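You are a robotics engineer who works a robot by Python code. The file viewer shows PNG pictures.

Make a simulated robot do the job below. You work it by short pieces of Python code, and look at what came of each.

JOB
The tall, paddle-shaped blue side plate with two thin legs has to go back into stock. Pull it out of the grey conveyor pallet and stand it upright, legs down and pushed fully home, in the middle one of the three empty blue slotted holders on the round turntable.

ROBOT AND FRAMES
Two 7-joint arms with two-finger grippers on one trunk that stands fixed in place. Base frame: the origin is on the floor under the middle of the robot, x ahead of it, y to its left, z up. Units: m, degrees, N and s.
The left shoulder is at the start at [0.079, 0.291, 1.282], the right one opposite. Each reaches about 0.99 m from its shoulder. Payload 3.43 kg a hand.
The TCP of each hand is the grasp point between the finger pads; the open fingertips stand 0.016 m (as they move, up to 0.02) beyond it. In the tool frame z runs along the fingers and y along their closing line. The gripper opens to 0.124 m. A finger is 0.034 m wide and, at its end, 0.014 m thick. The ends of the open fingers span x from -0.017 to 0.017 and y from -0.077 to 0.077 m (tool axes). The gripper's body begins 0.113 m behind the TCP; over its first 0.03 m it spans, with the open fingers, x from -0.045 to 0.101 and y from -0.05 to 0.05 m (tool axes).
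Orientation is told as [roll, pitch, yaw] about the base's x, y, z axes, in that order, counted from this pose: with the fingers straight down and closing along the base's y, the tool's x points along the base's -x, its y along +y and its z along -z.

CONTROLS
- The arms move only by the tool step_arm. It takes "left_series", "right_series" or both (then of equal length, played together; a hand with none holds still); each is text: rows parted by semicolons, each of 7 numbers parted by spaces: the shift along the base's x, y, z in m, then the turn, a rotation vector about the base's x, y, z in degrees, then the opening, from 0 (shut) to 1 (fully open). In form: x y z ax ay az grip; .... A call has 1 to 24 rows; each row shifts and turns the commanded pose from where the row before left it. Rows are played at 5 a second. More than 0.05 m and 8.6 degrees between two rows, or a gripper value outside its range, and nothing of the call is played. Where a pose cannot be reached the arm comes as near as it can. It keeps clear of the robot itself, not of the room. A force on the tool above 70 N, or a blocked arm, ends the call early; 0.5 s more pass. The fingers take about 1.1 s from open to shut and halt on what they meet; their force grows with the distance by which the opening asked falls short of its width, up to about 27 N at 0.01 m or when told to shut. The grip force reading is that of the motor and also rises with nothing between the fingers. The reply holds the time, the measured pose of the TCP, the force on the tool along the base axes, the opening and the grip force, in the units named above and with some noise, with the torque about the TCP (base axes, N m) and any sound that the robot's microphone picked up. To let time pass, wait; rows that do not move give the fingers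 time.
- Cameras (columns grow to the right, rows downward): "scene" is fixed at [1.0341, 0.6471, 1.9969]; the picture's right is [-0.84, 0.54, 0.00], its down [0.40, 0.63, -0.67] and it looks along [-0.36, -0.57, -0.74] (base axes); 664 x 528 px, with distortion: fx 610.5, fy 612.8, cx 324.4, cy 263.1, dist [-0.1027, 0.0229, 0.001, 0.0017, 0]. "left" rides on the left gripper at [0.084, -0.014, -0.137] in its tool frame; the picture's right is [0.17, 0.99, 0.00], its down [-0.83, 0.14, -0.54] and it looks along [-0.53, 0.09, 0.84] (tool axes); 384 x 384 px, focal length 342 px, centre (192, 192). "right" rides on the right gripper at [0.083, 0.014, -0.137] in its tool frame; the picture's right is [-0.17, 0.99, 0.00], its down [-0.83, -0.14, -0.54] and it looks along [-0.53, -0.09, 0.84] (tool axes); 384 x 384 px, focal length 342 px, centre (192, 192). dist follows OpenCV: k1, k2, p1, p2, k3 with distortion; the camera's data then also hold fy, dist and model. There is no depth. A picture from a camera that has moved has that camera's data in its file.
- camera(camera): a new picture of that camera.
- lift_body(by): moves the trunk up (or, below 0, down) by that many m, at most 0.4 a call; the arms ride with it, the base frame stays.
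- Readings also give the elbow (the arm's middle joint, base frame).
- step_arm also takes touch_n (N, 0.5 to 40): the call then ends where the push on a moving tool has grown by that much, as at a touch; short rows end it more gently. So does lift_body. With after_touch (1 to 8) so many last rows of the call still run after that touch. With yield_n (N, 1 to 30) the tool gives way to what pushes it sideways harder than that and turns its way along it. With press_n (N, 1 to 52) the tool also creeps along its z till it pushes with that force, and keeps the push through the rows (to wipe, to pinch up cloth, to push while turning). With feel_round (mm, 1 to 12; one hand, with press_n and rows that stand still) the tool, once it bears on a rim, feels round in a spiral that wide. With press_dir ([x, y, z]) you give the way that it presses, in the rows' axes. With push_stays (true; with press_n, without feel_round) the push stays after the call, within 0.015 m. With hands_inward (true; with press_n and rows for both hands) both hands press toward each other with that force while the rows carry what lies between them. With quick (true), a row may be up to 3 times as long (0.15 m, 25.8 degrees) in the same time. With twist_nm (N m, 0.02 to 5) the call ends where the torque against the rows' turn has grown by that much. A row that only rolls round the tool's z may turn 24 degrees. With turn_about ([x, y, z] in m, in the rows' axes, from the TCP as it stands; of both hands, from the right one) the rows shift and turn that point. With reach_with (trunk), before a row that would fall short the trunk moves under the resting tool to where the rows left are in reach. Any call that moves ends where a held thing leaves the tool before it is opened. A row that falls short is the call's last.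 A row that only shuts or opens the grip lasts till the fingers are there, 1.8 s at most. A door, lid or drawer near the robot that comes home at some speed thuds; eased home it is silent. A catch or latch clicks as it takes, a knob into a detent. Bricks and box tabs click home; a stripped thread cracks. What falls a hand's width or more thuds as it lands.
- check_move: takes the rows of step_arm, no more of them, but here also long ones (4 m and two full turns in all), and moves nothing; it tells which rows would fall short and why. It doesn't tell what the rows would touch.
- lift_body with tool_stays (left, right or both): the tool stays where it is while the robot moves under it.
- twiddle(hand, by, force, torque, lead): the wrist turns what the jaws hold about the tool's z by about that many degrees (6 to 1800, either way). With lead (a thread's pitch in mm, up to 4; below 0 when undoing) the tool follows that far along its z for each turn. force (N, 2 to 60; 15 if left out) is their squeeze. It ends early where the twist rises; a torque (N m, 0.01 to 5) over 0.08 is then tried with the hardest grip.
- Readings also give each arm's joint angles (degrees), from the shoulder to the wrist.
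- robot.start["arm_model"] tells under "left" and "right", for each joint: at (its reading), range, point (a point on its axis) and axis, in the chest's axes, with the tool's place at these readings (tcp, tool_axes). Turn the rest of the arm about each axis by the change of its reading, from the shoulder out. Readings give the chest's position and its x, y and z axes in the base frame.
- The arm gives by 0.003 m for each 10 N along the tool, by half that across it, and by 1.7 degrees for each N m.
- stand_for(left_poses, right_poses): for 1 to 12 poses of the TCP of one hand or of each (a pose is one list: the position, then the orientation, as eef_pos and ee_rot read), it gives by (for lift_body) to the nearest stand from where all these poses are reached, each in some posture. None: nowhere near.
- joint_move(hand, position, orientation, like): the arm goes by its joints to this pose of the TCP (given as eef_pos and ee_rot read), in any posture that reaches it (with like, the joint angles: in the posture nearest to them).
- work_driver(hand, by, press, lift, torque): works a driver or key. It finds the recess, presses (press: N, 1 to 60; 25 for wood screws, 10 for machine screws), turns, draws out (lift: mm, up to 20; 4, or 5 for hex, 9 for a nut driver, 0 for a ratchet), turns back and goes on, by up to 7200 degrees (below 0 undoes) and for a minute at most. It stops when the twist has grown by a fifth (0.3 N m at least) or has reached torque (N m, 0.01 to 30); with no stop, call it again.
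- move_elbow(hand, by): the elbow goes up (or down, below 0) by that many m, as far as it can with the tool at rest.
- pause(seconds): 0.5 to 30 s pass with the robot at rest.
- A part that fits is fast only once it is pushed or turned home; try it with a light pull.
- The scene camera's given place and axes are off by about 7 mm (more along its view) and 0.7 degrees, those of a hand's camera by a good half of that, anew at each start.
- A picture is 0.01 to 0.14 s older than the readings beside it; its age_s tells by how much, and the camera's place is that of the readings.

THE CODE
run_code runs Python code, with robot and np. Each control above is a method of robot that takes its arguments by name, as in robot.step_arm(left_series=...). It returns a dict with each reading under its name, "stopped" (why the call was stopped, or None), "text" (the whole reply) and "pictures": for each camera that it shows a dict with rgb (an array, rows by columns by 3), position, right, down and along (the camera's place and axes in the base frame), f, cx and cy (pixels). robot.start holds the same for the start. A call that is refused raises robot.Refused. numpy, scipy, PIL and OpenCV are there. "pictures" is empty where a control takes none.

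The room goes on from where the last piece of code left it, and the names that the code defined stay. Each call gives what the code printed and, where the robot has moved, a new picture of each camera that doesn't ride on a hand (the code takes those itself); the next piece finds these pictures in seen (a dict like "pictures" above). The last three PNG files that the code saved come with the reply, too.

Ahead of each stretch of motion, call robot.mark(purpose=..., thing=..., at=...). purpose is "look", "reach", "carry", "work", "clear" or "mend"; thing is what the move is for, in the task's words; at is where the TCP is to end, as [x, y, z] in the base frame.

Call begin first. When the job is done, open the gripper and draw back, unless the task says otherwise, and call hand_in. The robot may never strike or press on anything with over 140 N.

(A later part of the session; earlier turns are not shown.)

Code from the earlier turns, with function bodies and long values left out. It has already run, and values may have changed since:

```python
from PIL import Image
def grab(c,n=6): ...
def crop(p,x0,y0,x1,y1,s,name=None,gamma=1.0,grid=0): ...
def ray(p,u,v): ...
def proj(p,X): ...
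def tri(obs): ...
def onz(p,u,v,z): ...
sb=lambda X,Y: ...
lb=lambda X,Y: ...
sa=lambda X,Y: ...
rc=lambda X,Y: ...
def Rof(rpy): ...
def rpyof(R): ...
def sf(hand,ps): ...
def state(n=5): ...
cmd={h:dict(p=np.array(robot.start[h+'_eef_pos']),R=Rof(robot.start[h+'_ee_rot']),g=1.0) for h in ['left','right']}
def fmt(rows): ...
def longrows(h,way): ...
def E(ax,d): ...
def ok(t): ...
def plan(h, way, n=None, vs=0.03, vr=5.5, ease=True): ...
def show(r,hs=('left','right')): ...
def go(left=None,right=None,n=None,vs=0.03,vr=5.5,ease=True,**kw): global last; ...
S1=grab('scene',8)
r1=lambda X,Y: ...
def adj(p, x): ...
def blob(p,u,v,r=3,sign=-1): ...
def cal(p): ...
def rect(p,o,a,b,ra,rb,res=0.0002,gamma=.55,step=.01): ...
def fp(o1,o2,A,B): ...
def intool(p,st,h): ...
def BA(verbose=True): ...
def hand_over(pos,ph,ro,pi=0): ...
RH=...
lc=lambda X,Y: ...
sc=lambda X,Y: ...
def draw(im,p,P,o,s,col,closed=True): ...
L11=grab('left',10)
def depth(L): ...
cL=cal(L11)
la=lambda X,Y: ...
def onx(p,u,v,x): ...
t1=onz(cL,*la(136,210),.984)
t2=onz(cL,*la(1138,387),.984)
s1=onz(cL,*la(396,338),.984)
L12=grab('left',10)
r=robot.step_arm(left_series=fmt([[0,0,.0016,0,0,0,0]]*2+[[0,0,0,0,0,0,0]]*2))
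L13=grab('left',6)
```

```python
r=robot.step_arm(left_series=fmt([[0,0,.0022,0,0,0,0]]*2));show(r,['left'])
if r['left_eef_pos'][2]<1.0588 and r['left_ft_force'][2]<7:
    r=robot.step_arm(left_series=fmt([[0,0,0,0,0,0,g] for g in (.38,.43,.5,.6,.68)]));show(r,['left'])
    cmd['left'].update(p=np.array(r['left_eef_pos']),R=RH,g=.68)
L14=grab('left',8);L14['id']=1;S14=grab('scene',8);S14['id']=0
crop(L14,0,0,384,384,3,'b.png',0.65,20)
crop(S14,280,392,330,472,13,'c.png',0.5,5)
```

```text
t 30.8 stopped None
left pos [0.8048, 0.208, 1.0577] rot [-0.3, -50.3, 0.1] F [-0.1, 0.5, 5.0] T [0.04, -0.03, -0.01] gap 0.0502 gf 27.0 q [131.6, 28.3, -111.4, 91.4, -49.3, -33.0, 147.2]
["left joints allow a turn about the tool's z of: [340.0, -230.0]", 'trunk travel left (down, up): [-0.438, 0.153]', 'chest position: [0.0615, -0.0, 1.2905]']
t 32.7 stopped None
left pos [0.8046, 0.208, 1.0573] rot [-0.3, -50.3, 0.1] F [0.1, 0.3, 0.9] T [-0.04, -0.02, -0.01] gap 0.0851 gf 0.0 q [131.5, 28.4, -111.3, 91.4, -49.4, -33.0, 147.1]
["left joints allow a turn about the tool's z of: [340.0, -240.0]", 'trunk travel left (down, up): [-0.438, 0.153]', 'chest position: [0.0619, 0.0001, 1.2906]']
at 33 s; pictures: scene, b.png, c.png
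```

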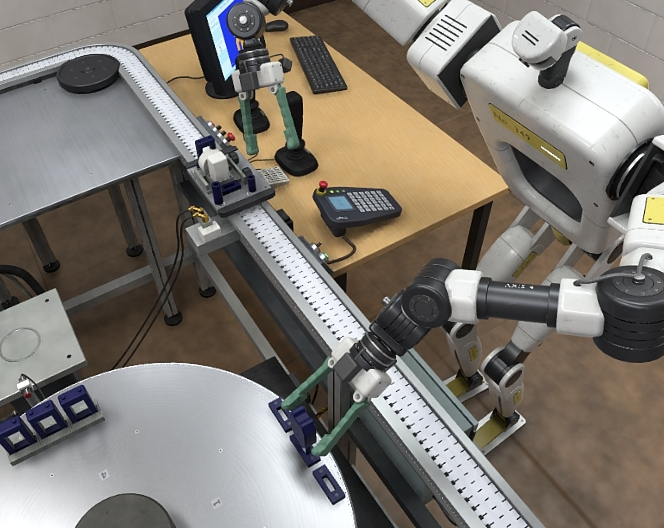

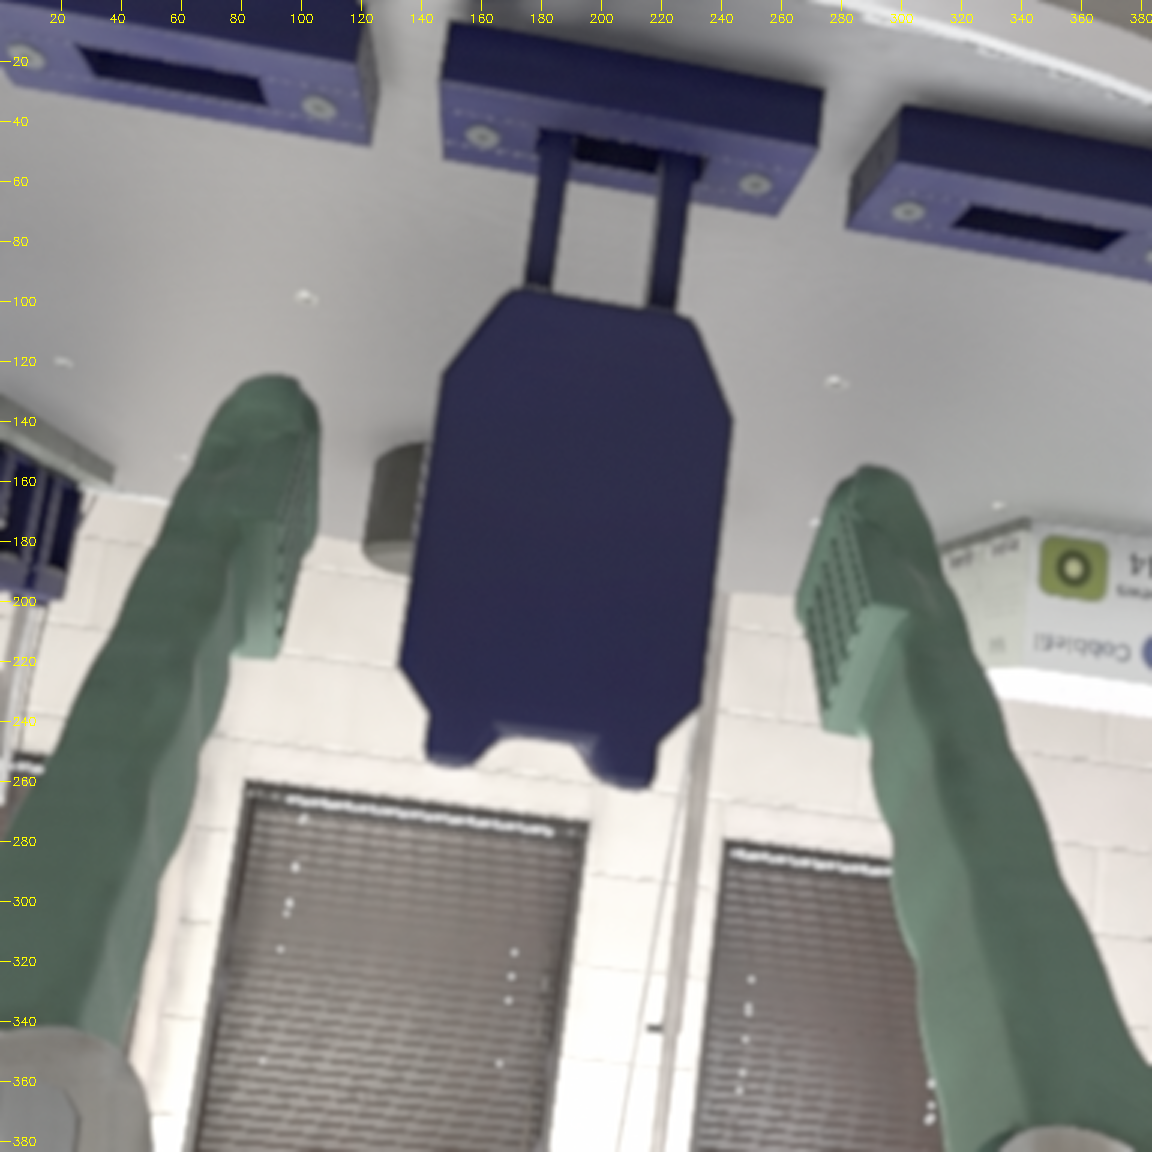

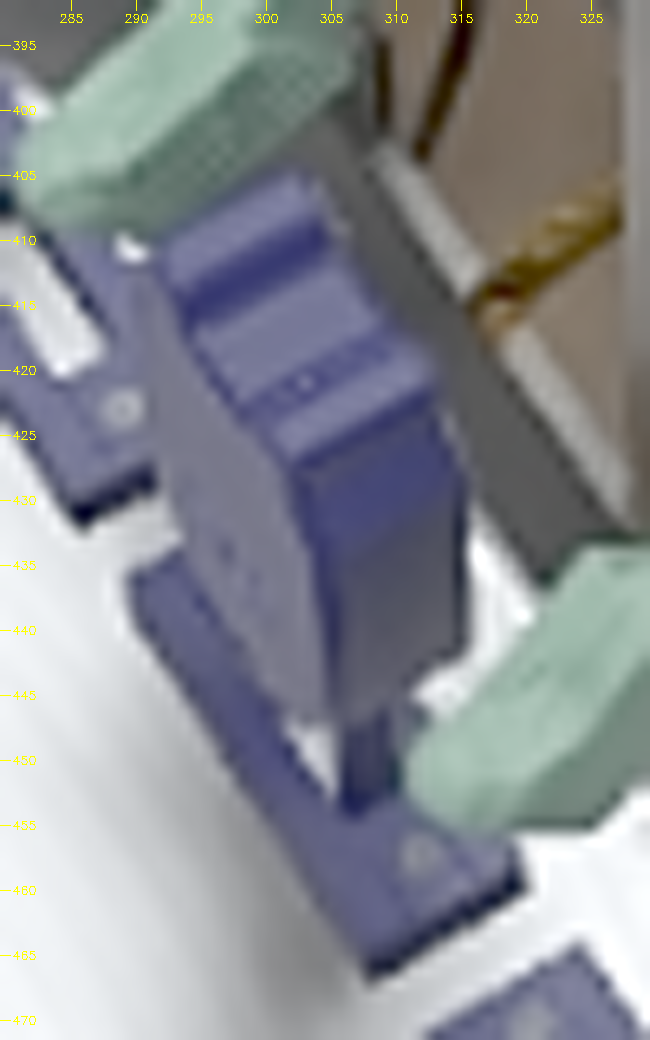

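```python
end=cmd['left']['p']-0.14*RH[:,2]
robot.mark(purpose='clear',thing='blue side plate',at=end.tolist())
r=go(left=[(end,RH,1.0)],n=7)
L15=grab('left',8);L15['id']=1;S15=grab('scene',8);S15['id']=0
crop(L15,0,0,384,384,3,'a.png',0.65,20)
Image.fromarray(np.hstack([crop(S1,180,125,275,220,7,None,.65),crop(S15,180,125,275,220,7,None,.65)])).save('b.png')
Image.fromarray(np.hstack([crop(S14,255,385,355,510,7,None,.6,10),crop(S15,255,385,355,510,7,None,.6,10)])).save('c.png')
```

```text
t 34.6 stopped None
left pos [0.6981, 0.2109, 1.1441] rot [0.2, -50.0, -0.2] F [0.1, -0.3, -0.9] T [-0.01, -0.01, 0.02] gap 0.1241 gf 0.0 q [142.9, 33.3, -105.6, 114.1, -70.7, -31.5, 168.3]
right pos [0.5797, -0.2996, 1.2291] rot [24.0, -22.9, 28.4] F [-0.6, 0.2, 0.0] T [-0.01, 0.01, -0.02] gap 0.0862 gf 0.0 q [-9.5, 129.0, 50.5, 98.9, -53.5, 46.4, 116.9]
["left joints allow a turn about the tool's z of: [350.0, 0.0]", 'trunk travel left (down, up): [-0.438, 0.153]', 'chest position: [0.062, 0.0004, 1.2914]']
at 35 s; pictures: scene, a.png, b.png, c.png
```

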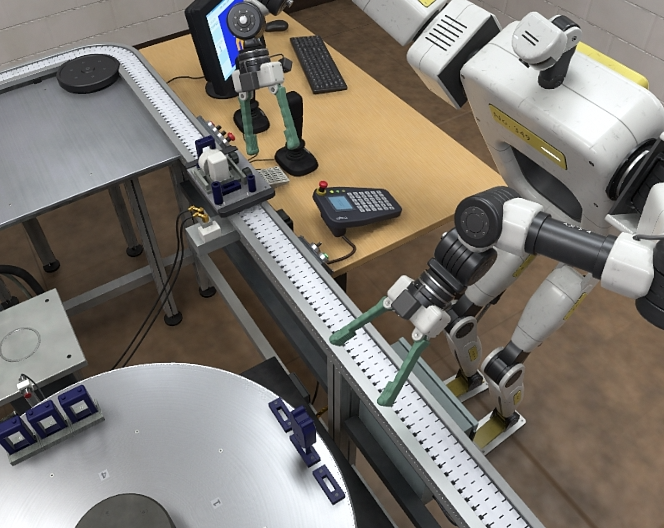

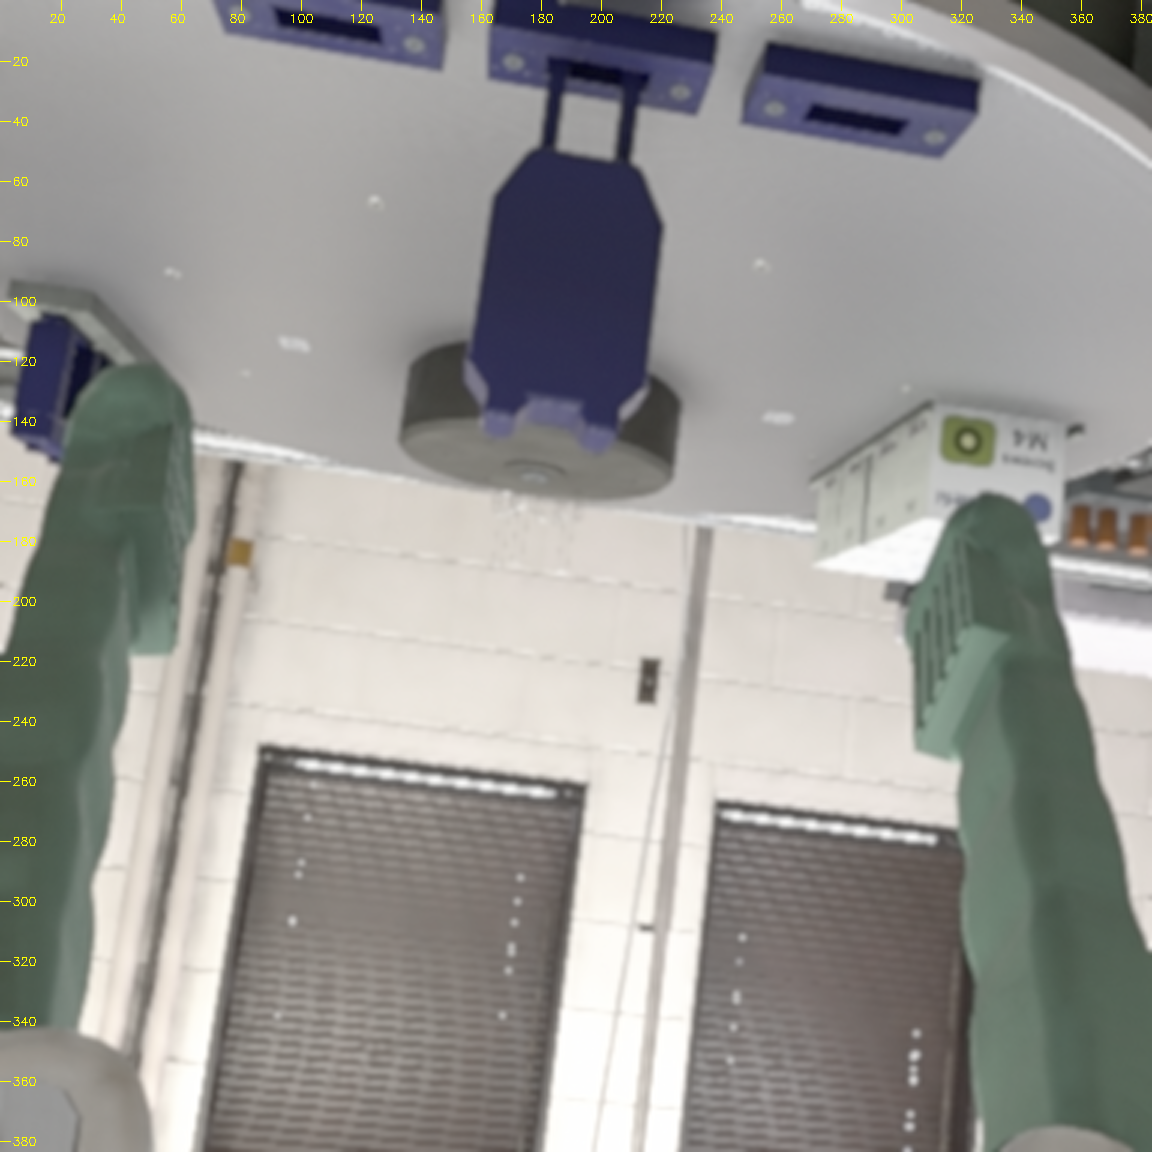

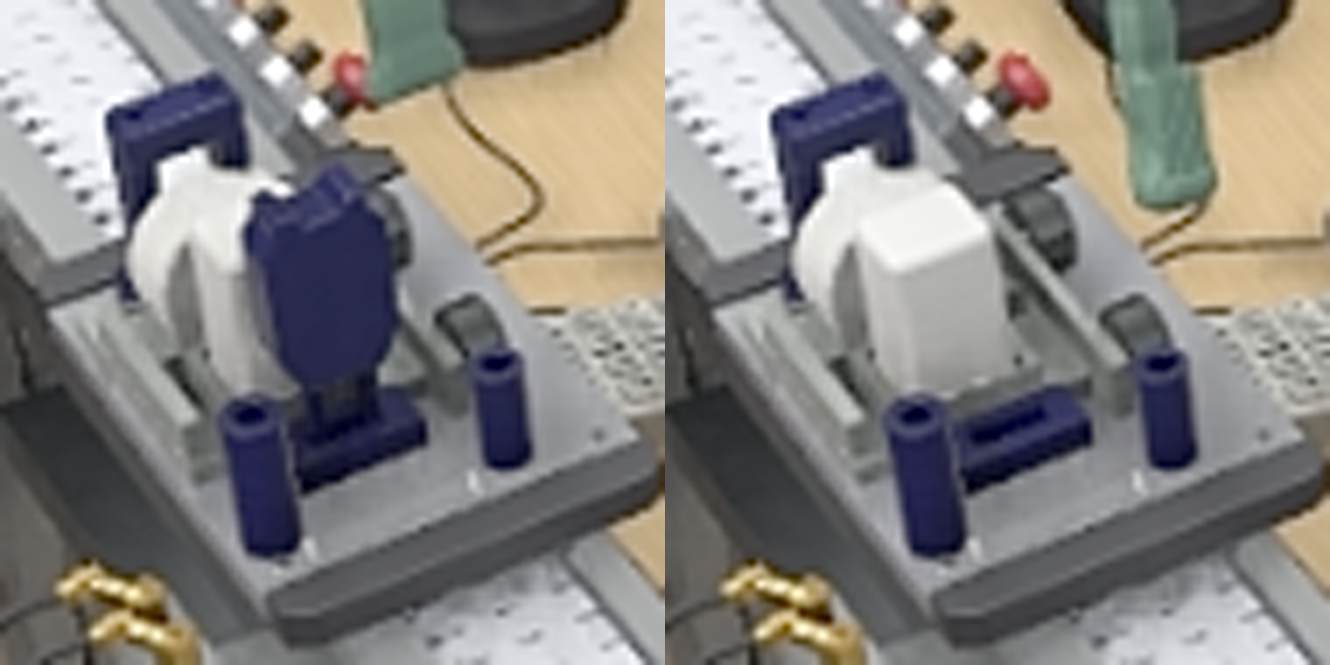

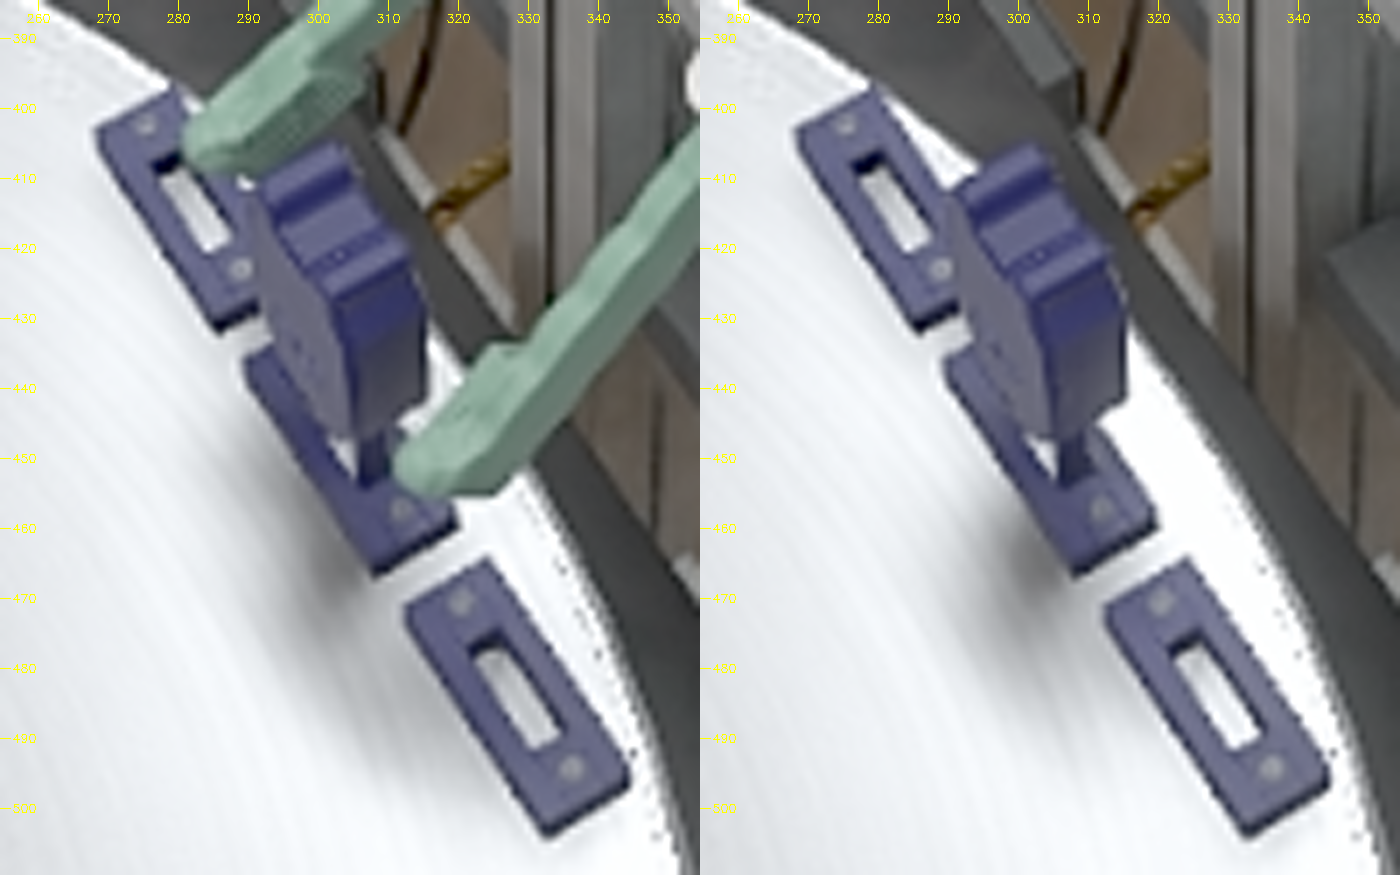

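Request:
hand_in()

```text
Handed in.
```

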